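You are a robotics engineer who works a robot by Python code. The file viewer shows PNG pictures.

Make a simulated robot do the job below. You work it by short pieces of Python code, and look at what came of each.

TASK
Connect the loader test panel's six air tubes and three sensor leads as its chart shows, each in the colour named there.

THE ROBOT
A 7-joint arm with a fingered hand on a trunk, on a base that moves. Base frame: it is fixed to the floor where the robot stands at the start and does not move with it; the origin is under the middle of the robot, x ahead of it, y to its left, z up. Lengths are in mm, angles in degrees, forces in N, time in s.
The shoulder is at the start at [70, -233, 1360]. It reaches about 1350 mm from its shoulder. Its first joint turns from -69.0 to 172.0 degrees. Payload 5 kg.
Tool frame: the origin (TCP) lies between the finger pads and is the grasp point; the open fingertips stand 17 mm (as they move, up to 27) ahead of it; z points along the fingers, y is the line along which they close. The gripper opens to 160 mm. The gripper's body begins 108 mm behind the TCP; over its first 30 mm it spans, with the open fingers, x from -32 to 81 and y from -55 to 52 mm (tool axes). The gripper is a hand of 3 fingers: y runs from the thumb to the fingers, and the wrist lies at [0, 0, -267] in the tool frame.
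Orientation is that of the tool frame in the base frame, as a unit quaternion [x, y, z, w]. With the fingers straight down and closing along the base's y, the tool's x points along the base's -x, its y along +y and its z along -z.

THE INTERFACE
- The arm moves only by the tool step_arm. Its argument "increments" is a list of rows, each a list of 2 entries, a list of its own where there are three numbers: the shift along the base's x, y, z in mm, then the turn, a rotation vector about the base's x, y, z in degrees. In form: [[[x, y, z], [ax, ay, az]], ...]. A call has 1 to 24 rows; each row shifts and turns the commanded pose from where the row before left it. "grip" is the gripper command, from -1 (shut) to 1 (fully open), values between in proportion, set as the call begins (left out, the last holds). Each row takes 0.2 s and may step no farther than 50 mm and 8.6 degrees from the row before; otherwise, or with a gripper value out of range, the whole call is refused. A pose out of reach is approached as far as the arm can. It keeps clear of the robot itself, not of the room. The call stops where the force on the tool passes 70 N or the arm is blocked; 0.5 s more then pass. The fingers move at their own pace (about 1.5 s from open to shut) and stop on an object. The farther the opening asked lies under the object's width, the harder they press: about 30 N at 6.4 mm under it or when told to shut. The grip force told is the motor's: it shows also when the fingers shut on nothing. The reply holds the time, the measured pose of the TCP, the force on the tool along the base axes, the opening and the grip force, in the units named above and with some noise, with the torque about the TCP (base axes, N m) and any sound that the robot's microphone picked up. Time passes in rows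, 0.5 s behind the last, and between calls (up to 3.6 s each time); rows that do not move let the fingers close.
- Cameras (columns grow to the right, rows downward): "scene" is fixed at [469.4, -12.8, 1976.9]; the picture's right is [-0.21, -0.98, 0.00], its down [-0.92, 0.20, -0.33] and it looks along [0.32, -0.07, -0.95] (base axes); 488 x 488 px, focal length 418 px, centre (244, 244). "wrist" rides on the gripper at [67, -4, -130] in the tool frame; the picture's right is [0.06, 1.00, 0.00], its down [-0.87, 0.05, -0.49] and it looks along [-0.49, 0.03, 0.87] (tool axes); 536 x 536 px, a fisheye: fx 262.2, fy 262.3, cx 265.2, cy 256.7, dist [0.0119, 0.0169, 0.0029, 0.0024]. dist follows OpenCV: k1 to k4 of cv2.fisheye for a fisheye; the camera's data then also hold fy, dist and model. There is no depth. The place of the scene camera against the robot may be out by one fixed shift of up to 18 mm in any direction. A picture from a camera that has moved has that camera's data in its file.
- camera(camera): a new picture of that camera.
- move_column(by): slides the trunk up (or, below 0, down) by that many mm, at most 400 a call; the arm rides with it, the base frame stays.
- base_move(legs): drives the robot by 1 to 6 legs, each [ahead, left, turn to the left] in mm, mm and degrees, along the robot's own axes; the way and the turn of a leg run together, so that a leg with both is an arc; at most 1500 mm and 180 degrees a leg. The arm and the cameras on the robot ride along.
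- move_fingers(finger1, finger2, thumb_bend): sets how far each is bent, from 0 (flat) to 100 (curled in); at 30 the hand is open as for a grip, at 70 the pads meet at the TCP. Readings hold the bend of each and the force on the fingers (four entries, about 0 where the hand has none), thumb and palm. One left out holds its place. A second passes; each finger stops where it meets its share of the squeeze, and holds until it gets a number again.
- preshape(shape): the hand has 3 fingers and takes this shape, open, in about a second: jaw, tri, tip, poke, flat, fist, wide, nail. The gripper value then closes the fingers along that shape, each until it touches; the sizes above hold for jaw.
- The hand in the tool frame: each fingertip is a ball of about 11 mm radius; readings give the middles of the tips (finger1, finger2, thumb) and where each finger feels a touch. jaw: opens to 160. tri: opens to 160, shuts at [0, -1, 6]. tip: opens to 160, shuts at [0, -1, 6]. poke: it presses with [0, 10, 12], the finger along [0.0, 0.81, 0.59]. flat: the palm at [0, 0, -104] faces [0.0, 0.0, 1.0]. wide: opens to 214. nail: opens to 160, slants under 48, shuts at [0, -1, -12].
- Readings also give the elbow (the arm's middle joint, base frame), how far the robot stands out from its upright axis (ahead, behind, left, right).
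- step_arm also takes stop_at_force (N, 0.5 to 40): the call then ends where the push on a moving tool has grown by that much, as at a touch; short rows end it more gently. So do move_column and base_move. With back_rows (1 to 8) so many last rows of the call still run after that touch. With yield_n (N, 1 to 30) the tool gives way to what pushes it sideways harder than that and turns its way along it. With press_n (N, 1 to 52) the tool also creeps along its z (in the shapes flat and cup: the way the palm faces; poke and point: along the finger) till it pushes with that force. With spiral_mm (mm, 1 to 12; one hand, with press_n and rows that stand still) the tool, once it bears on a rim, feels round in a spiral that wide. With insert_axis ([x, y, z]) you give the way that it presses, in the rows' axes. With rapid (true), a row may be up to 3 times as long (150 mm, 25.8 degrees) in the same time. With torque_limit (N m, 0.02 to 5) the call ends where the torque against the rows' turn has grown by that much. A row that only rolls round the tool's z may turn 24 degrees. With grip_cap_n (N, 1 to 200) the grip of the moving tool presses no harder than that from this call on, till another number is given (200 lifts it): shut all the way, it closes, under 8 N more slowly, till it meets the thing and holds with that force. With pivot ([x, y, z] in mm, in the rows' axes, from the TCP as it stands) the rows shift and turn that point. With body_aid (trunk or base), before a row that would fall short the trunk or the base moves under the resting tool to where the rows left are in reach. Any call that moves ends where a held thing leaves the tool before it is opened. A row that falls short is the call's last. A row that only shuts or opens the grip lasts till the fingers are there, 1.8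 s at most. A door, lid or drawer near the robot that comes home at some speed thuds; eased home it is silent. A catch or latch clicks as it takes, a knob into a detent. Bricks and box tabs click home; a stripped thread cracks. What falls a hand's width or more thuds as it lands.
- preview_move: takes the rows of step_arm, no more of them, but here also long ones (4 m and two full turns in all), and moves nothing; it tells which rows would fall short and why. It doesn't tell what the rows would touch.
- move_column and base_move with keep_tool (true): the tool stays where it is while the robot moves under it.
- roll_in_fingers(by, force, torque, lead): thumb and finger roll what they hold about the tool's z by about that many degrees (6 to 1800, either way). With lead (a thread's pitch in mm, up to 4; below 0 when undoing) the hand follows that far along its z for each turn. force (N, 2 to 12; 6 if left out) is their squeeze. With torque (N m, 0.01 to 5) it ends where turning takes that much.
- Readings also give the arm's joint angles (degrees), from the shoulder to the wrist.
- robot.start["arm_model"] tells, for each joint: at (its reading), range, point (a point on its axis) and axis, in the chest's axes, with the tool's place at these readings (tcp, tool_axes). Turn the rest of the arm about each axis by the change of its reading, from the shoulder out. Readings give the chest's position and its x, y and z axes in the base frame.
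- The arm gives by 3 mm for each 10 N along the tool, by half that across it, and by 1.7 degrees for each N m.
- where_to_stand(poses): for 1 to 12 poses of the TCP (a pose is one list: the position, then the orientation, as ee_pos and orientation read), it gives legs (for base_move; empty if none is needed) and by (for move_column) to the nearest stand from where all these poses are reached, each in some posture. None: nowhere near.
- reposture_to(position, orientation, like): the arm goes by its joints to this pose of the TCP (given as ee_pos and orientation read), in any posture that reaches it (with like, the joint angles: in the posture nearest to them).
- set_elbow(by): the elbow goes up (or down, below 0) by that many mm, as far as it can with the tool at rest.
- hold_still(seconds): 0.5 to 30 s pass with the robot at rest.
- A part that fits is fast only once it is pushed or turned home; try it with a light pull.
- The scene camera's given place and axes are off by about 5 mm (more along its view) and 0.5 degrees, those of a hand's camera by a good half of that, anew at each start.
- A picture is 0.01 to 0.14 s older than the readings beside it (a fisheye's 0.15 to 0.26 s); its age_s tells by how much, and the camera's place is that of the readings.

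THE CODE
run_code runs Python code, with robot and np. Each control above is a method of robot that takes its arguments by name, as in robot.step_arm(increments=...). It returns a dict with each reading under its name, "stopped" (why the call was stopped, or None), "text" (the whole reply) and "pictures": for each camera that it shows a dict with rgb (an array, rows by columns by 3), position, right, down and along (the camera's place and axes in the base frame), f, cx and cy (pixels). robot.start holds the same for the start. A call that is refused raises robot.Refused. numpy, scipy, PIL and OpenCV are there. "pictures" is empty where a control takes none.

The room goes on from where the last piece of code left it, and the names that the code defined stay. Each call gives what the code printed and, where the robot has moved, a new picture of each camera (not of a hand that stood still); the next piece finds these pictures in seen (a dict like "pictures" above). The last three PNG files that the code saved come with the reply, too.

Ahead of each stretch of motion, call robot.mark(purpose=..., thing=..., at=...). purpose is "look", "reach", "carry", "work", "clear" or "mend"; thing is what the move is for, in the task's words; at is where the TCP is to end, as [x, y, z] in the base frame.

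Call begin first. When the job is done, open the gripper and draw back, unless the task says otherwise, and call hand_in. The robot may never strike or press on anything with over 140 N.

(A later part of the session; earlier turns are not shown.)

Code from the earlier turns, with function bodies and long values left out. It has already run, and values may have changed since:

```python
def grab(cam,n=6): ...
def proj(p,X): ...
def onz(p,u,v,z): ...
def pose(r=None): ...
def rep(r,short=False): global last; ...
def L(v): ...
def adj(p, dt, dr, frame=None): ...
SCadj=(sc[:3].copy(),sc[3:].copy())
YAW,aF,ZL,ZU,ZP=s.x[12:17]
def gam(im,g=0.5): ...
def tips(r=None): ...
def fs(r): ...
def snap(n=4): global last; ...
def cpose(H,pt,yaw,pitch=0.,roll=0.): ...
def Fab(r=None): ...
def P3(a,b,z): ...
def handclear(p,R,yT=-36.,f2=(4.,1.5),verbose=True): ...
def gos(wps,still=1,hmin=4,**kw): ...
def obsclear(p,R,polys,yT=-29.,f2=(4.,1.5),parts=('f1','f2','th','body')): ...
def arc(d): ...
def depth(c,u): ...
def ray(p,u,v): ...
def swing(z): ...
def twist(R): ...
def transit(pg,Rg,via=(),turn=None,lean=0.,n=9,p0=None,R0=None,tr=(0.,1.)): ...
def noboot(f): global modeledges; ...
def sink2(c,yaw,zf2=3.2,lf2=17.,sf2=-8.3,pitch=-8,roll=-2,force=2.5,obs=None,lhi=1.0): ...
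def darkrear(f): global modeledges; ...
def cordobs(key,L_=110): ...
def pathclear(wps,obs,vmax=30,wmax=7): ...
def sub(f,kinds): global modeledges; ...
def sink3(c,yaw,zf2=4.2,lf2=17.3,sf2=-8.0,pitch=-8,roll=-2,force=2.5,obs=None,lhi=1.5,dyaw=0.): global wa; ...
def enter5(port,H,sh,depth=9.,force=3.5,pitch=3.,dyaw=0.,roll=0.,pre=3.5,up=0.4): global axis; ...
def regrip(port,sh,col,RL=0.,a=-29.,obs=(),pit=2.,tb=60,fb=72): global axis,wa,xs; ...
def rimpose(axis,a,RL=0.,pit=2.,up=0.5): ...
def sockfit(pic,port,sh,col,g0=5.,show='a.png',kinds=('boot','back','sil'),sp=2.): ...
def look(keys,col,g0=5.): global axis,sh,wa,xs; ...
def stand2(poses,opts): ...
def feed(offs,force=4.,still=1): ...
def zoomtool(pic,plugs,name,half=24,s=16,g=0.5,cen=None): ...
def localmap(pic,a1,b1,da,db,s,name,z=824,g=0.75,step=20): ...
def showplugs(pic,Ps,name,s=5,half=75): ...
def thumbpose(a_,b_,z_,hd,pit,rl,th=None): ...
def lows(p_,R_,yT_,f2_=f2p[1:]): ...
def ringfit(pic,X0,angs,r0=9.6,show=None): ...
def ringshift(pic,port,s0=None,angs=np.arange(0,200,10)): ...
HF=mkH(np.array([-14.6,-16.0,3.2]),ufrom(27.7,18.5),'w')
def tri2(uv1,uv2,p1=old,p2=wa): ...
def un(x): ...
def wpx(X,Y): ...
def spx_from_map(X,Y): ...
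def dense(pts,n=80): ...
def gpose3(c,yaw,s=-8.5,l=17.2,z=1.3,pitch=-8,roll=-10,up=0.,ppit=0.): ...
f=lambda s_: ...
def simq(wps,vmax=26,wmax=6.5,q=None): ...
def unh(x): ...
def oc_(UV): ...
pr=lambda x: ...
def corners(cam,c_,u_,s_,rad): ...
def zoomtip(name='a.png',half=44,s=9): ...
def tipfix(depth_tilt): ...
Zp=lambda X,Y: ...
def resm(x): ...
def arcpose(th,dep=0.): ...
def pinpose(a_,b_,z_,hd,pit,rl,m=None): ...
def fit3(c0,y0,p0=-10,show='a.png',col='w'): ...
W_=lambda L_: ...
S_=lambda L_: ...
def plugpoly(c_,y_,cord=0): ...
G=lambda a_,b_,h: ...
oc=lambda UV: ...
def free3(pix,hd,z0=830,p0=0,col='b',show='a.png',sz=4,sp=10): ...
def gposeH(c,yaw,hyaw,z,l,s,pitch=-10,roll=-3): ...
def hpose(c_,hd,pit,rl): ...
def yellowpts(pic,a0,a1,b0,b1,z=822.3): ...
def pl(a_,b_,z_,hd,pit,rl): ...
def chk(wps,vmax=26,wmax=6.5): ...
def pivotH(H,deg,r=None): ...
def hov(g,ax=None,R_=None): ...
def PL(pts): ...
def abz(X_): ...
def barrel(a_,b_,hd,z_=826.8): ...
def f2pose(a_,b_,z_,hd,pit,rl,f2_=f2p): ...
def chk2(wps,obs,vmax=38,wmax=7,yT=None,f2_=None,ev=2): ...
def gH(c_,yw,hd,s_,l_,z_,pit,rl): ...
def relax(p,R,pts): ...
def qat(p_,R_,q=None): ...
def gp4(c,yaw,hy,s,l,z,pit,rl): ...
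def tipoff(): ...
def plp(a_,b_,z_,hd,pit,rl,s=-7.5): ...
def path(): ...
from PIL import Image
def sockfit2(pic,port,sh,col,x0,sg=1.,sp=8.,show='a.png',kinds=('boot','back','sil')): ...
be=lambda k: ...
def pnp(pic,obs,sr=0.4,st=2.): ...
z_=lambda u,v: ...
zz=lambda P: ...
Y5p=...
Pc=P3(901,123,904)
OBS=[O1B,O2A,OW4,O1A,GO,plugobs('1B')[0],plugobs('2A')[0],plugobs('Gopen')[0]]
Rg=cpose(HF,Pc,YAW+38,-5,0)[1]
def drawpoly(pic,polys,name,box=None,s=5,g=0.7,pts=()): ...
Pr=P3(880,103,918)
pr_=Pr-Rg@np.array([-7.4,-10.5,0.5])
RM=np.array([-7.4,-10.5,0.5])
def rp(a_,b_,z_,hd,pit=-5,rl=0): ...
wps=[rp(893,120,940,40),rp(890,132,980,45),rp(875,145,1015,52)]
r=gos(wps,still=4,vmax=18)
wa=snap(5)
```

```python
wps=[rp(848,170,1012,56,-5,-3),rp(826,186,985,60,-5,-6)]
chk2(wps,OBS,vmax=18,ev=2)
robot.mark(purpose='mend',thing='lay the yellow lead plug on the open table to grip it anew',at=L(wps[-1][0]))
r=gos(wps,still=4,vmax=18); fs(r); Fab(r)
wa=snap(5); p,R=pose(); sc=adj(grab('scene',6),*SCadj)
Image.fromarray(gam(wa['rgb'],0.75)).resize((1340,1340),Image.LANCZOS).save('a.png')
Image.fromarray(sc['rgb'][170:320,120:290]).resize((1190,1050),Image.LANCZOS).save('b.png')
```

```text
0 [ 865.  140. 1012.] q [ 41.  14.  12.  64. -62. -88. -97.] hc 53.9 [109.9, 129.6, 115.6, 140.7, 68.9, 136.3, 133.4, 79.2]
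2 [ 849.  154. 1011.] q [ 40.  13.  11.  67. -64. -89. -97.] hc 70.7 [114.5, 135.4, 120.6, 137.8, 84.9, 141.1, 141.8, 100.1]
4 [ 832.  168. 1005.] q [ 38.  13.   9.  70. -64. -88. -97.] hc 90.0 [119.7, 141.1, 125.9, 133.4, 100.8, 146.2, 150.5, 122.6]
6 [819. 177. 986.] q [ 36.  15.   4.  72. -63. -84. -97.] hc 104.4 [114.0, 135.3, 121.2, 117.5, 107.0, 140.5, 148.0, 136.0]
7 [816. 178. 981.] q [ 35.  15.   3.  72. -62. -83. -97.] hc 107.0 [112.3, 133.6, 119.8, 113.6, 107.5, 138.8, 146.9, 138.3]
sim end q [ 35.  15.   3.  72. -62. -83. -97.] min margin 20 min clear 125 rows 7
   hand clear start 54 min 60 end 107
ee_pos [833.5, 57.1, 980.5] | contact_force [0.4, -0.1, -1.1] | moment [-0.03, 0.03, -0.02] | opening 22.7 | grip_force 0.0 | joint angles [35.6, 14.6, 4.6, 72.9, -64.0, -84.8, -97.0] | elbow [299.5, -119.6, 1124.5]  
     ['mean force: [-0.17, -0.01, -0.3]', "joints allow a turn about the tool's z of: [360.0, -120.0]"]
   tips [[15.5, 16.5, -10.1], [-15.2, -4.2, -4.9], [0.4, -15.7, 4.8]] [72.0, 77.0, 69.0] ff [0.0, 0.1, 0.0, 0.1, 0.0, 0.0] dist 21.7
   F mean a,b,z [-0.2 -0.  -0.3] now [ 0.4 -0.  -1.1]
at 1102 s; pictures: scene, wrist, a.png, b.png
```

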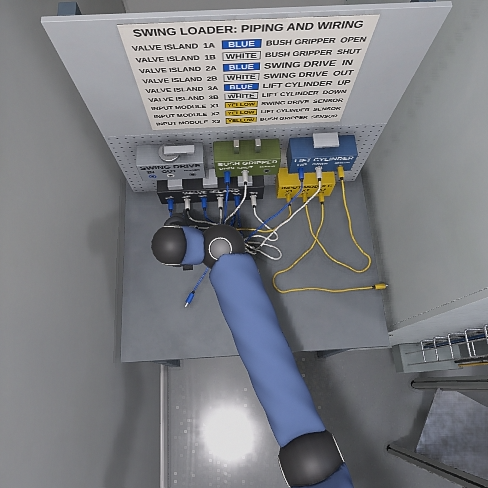

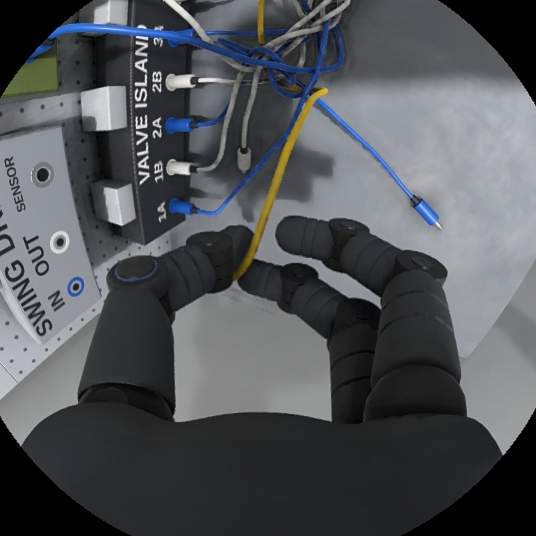

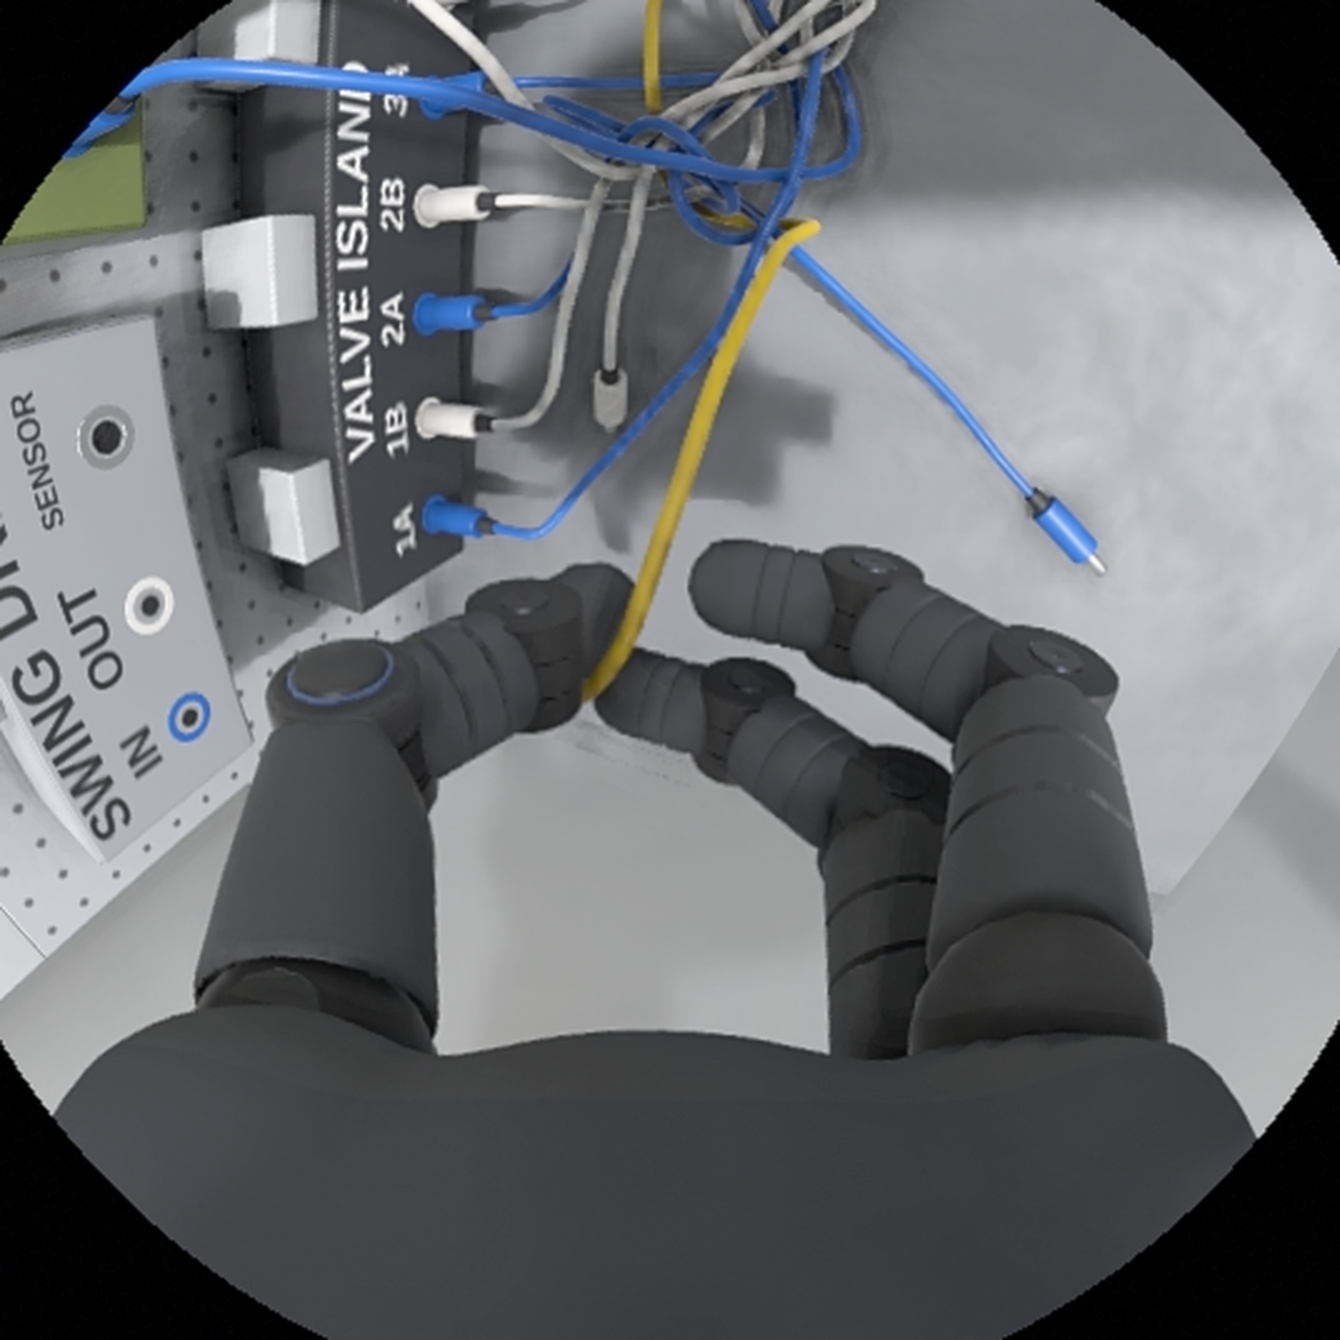

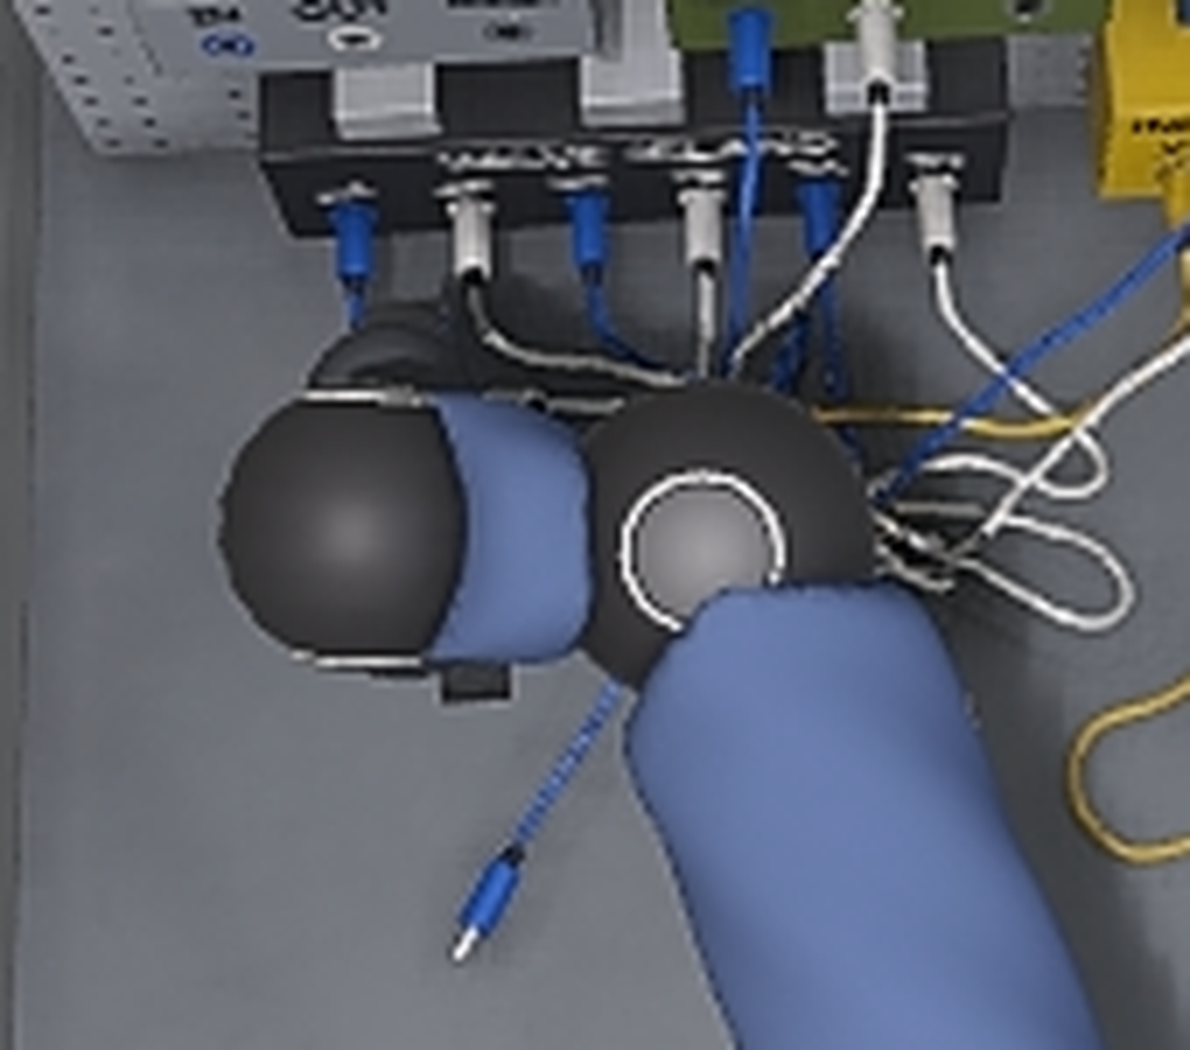

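```python
wps=[rp(812,190,930,64,-5,-8)]
chk2(wps,OBS,vmax=18,ev=2)
r=gos(wps,still=4,vmax=16); fs(r); Fab(r)
wa=snap(5); p,R=pose(); sc=adj(grab('scene',6),*SCadj)
Image.fromarray(gam(wa['rgb'],0.75)).resize((1340,1340),Image.LANCZOS).save('a.png')
Image.fromarray(sc['rgb'][170:320,120:290]).resize((1190,1050),Image.LANCZOS).save('b.png')
```

```text
0 [816. 178. 980.] q [ 36.  15.   3.  72. -63. -83. -97.] hc 106.7 [111.9, 133.1, 119.4, 113.0, 107.2, 138.4, 146.6, 138.2]
2 [812. 179. 963.] q [ 34.  17.  -0.  72. -61. -80. -98.] hc 111.8 [103.2, 123.7, 110.4, 97.4, 104.2, 130.6, 139.7, 141.7]
4 [806. 181. 939.] q [ 33.  20.  -5.  73. -57. -76. -99.] hc 118.5 [95.4, 114.2, 98.7, 78.3, 100.4, 123.4, 133.7, 149.3]
6 [803. 182. 926.] q [ 32.  21.  -7.  73. -55. -74. -99.] hc 122.6 [91.6, 110.8, 93.8, 69.0, 98.7, 121.2, 132.1, 154.8]
sim end q [ 32.  21.  -7.  73. -55. -74. -99.] min margin 21 min clear 147 rows 6
   hand clear start 107 min 108 end 123
ee_pos [819.9, 63.2, 926.9] | contact_force [0.2, 0.4, -0.8] | moment [0.02, 0.01, -0.02] | opening 22.7 | grip_force 0.1 | joint angles [31.9, 19.9, -6.1, 73.8, -55.2, -75.3, -99.4] | elbow [282.3, -170.3, 1115.4]  
     ['mean force: [-0.25, 0.0, -0.27]', "joints allow a turn about the tool's z of: [320.0, -160.0]"]
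   tips [[15.5, 16.5, -10.1], [-15.2, -4.2, -4.9], [0.4, -15.7, 4.8]] [72.0, 77.0, 69.0] ff [0.0, 0.0, 0.1, 0.1, 0.1, 0.0] dist 21.7
   F mean a,b,z [-0.2 -0.  -0.3] now [ 0.1  0.4 -0.8]
at 1104 s; pictures: scene, wrist, a.png, b.png
```

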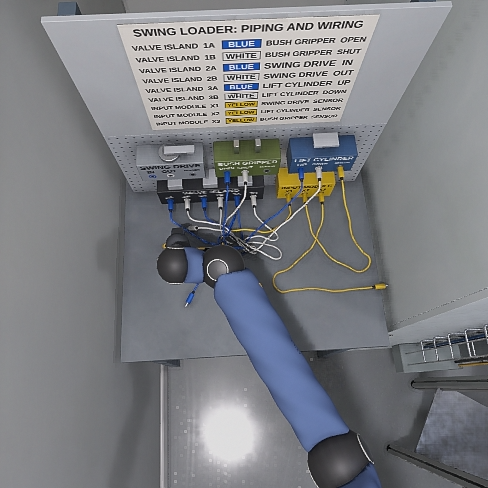

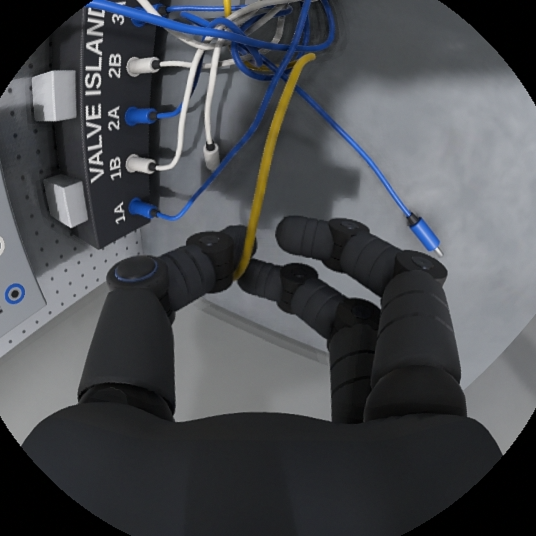

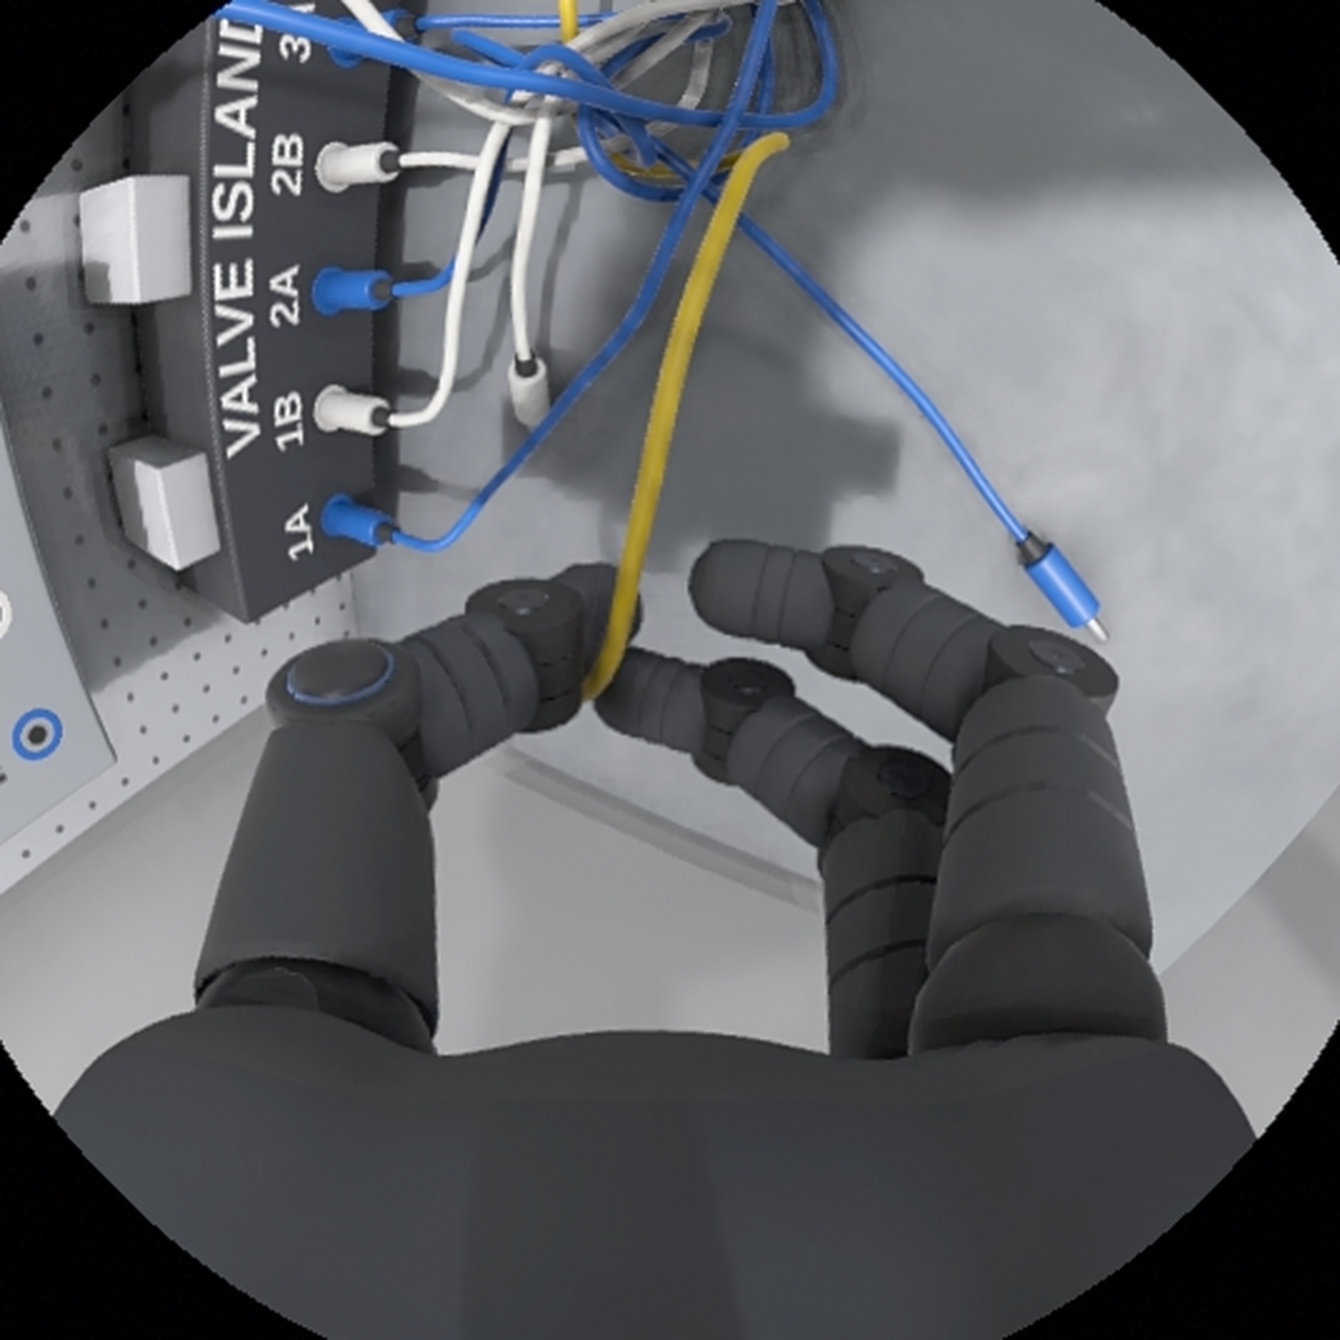

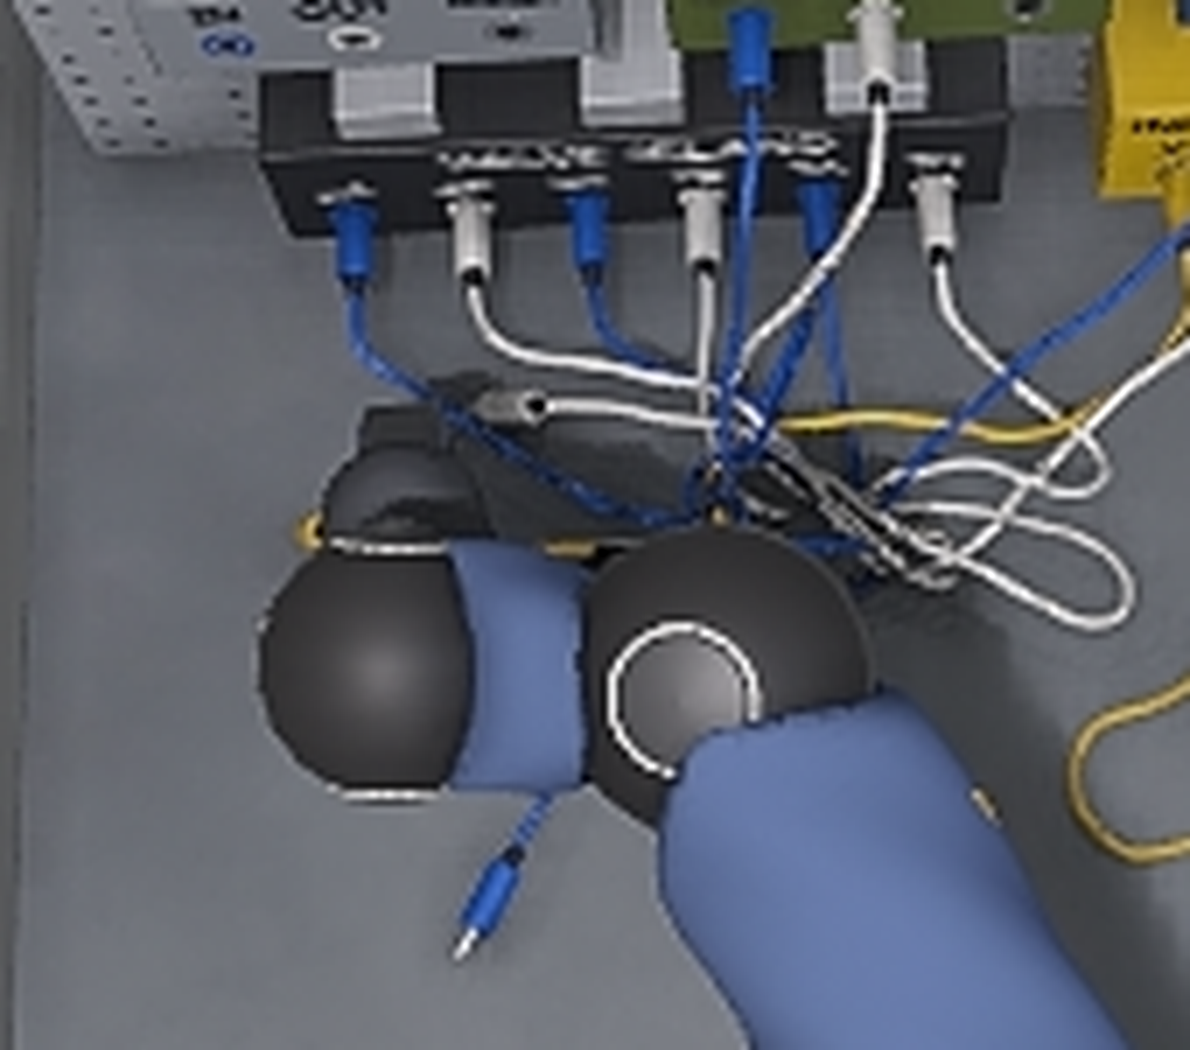

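```python
for z_ in (825,840,855,870,885,900):
    X=onz(sc,164.0,245.3,z_); print(abz(X).round(),(proj(wa,X)*2.5).round(), 'dist from ring %.0f'%np.linalg.norm(X-(p+R@RM)))
Image.fromarray(gam(sc['rgb'],0.7)[225:265,150:200]).resize((1250,1000),Image.LANCZOS).save('b.png')
Image.fromarray(gam(wa['rgb'],0.6)[200:320,170:290]).resize((1200,1200),Image.LANCZOS).save('a.png')
```

```text
[856. 245. 825.] [621. 604.] dist from ring 127
[850. 242. 840.] [617. 618.] dist from ring 111
[845. 240. 855.] [611. 634.] dist from ring 96
[840. 237. 870.] [605. 651.] dist from ring 82
[835. 235. 885.] [598. 671.] dist from ring 68
[829. 232. 900.] [591. 693.] dist from ring 55
at 1104 s; pictures: b.png, a.png
```

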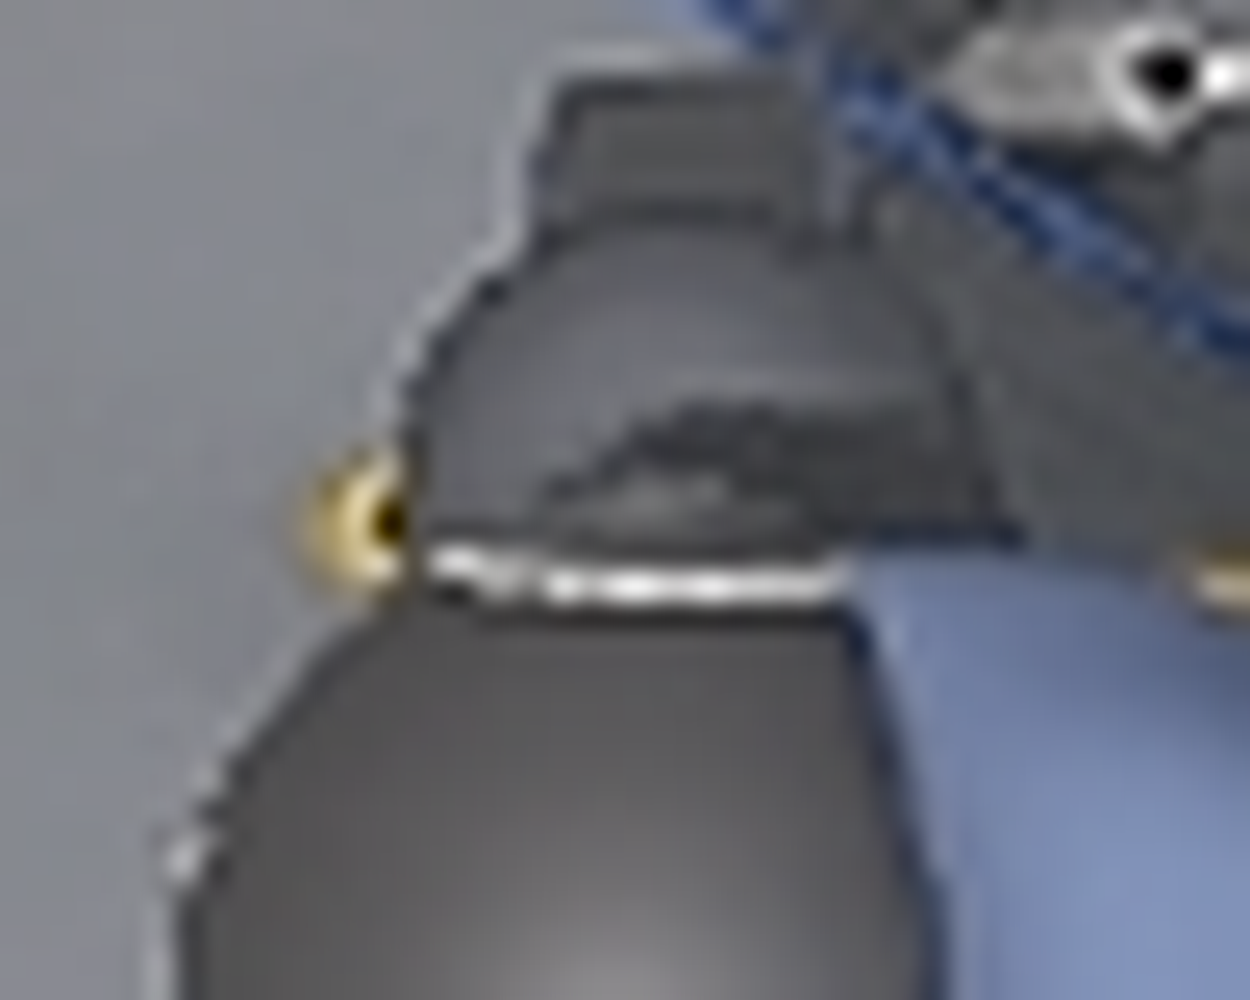

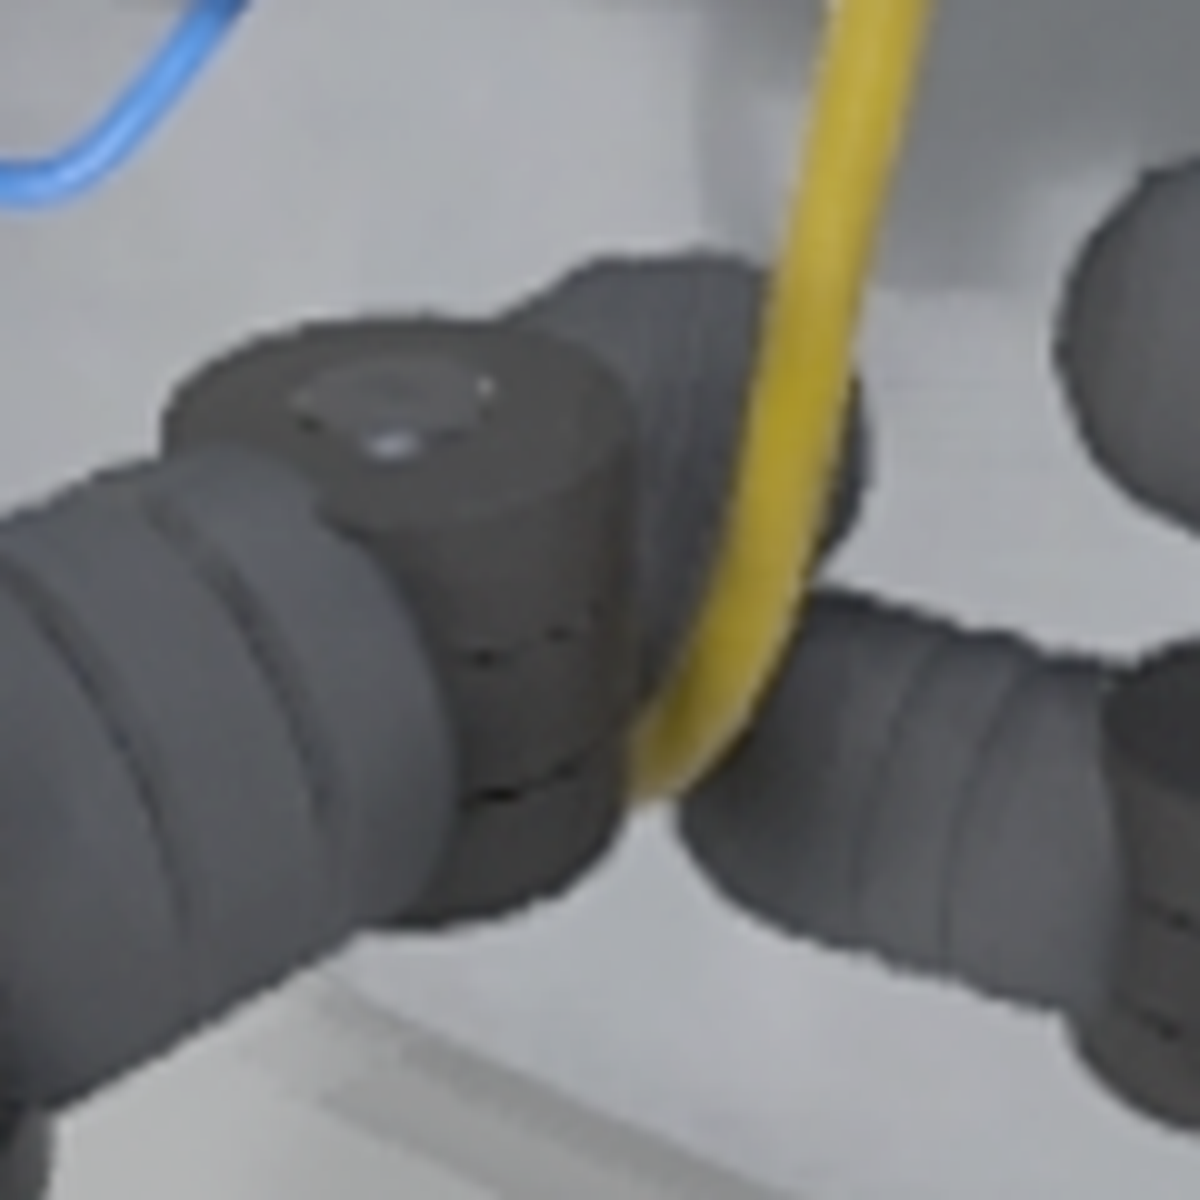

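```python
wps=[rp(812,189,917,65,-5,-8),rp(809,175,903,66,-5,-8),rp(805,158,890,68,-5,-8)]
chk2(wps,OBS,vmax=12,ev=2)
r=gos(wps,still=4,vmax=12); fs(r); Fab(r)
wa=snap(5); p,R=pose(); sc=adj(grab('scene',6),*SCadj)
Image.fromarray(gam(wa['rgb'],0.75)).resize((1340,1340),Image.LANCZOS).save('a.png')
Image.fromarray(sc['rgb'][170:320,120:290]).resize((1190,1050),Image.LANCZOS).save('b.png')
```

```text
0 [802. 182. 926.] q [  32.   20.   -7.   73.  -54.  -74. -100.] hc 123.2 [92.5, 111.6, 94.6, 69.8, 99.4, 122.0, 132.9, 155.1]
2 [803. 180. 912.] q [  32.   21.   -9.   72.  -53.  -72. -101.] hc 123.3 [85.6, 104.8, 86.4, 57.4, 94.8, 116.7, 127.6, 157.2]
4 [800. 166. 898.] q [  31.   23.   -9.   72.  -53.  -70. -102.] hc 125.3 [80.6, 94.1, 75.5, 43.8, 82.3, 117.2, 122.9, 153.4]
6 [797. 152. 888.] q [  30.   24.   -9.   72.  -53.  -68. -103.] hc 128.2 [76.4, 86.4, 69.1, 33.0, 72.8, 120.2, 121.4, 151.3]
7 [797. 149. 886.] q [  29.   24.   -9.   73.  -53.  -67. -103.] hc 128.9 [74.9, 85.0, 68.1, 30.9, 71.1, 120.4, 121.4, 150.9]
sim end q [  29.   24.   -9.   73.  -53.  -67. -103.] min margin 30 min clear 147 rows 7
   hand clear start 123 min 123 end 129
ee_pos [809.5, 30.2, 885.8] | contact_force [-0.1, -0.3, 0.7] | moment [0.01, -0.02, 0.03] | opening 22.7 | grip_force 0.1 | joint angles [29.2, 24.0, -8.9, 73.5, -54.0, -68.1, -102.2] | elbow [272.1, -217.5, 1115.1]  
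     ['mean force: [0.08, 0.34, -0.22]', "joints allow a turn about the tool's z of: [290.0, -150.0]"]
   tips [[15.5, 16.5, -10.1], [-15.2, -4.2, -4.9], [0.4, -15.7, 4.8]] [72.0, 77.0, 69.0] ff [0.1, 0.0, 0.0, 0.1, 0.1, 0.0] dist 21.7
   F mean a,b,z [ 0.   0.3 -0.2] now [-0.1 -0.3  0.7]
at 1107 s; pictures: scene, wrist, a.png, b.png
```

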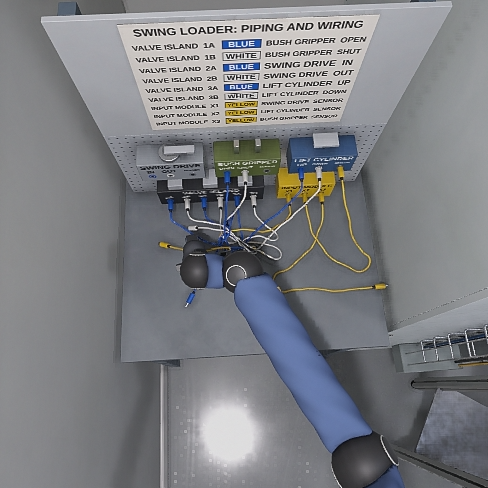

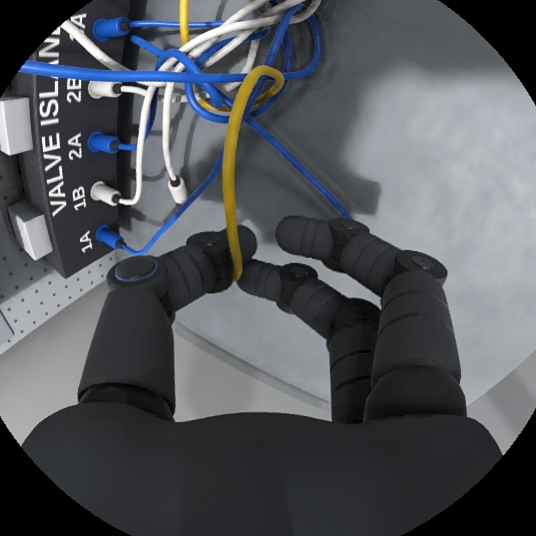

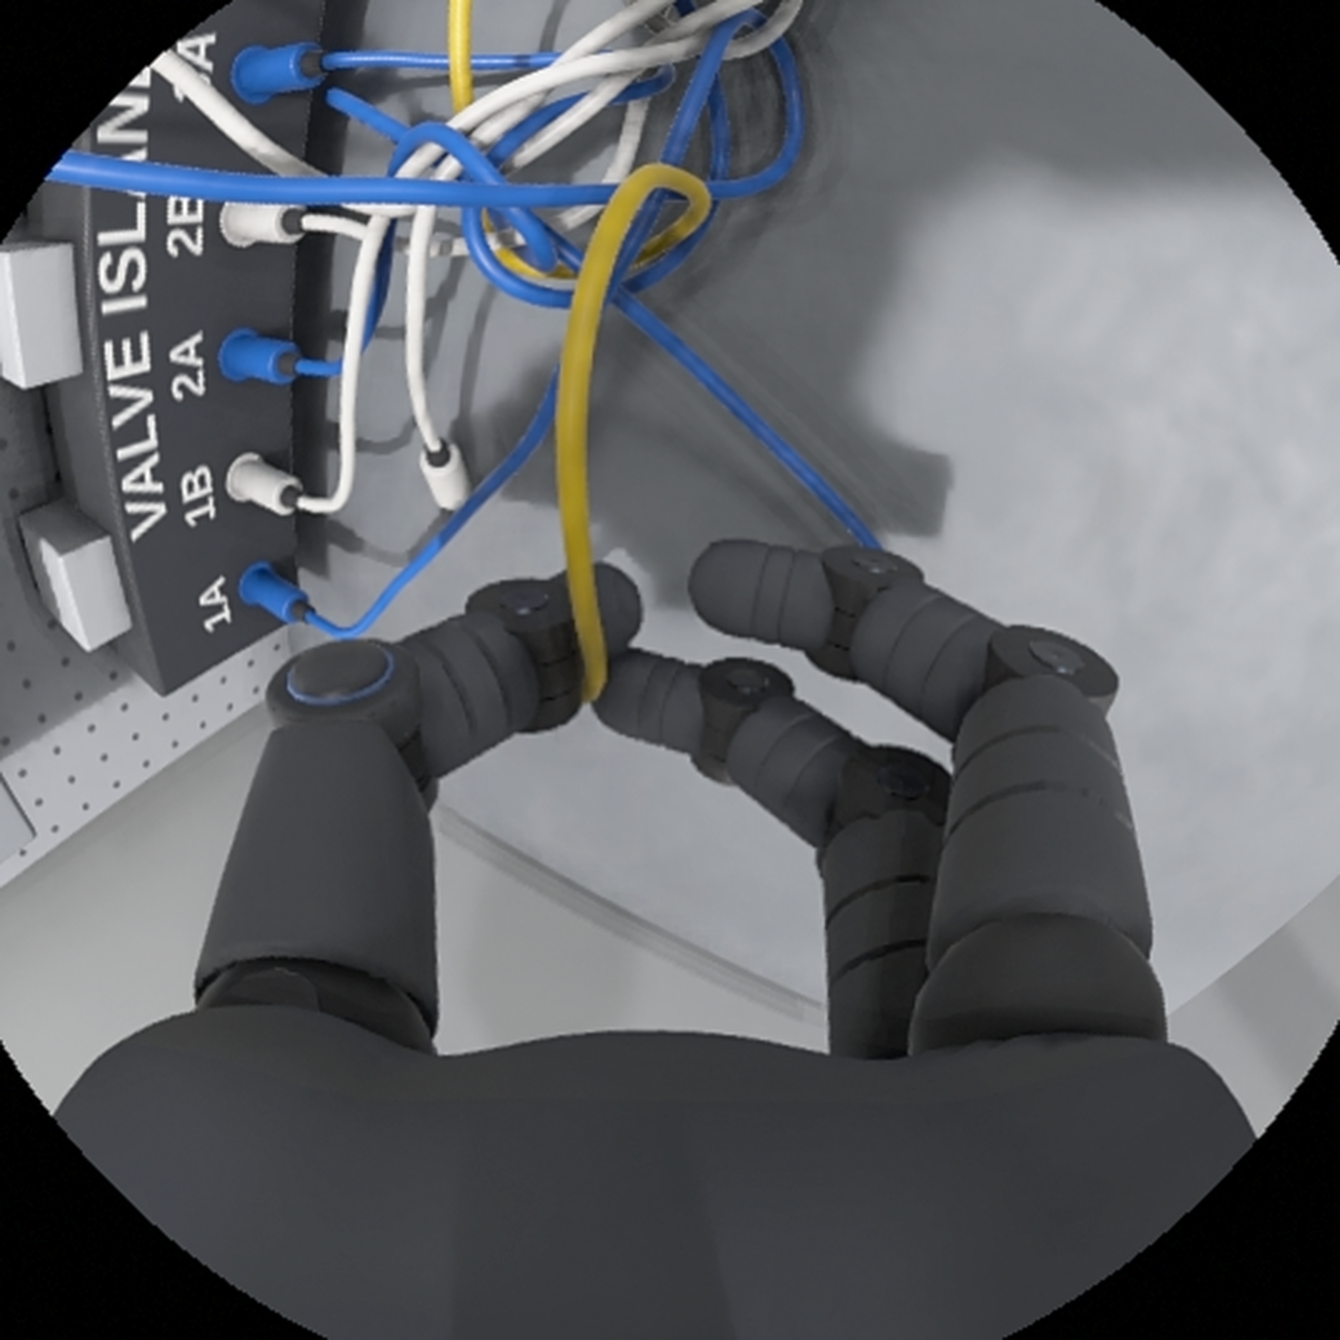

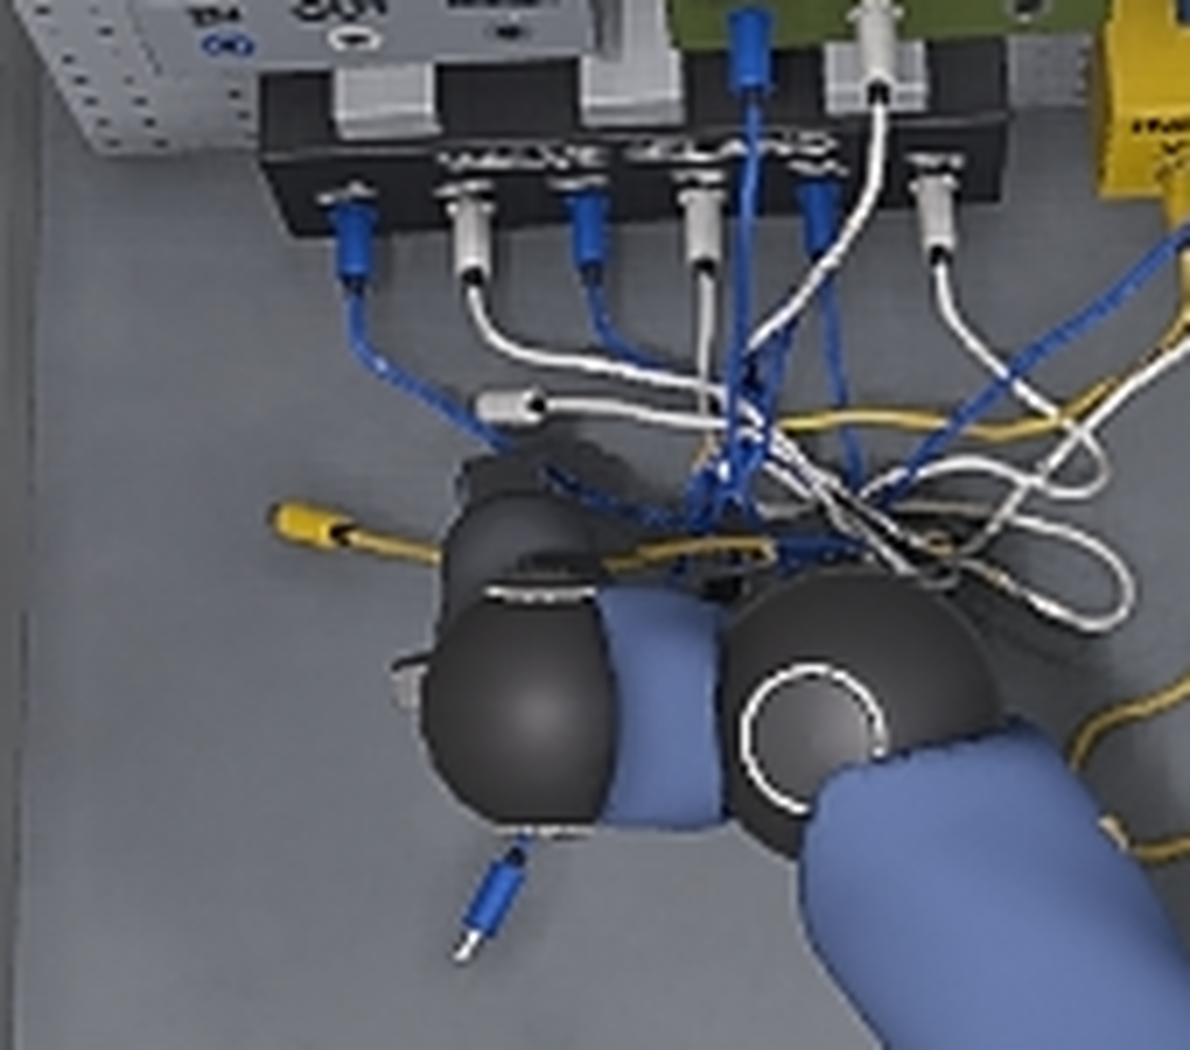

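```python
r=rep(robot.move_fingers(thumb_bend=59.5,finger2=74.5)); fs(r); Fab(r)
wa=snap(3); wa=snap(5); p,R=pose(); sc=adj(grab('scene',6),*SCadj)
Image.fromarray(gam(wa['rgb'],0.75)[20:340,110:350]).resize((960,1280),Image.LANCZOS).save('a.png')
Image.fromarray(sc['rgb'][210:280,140:250]).resize((1320,840),Image.LANCZOS).save('b.png')
```

```text
ee_pos [809.6, 30.3, 885.8] | contact_force [0.1, 0.0, 1.1] | moment [0.04, 0.01, -0.03] | opening 39.4 | grip_force 0.0 | joint angles [29.2, 24.0, -8.9, 73.5, -54.0, -68.0, -102.2] | elbow [272.1, -217.5, 1115.1]  
     ['mean force: [0.17, -0.01, 0.06]']
   tips [[15.5, 16.5, -10.1], [-15.6, 2.1, 0.0], [-0.6, -34.6, 5.1]] [72.0, 74.0, 59.0] ff [0.1, 0.0, 0.0, 0.0, 0.1, 0.0] dist 40.0
   F mean a,b,z [0.2 0.  0.1] now [0.1 0.  1.1]
at 1108 s; pictures: scene, wrist, a.png, b.png
```

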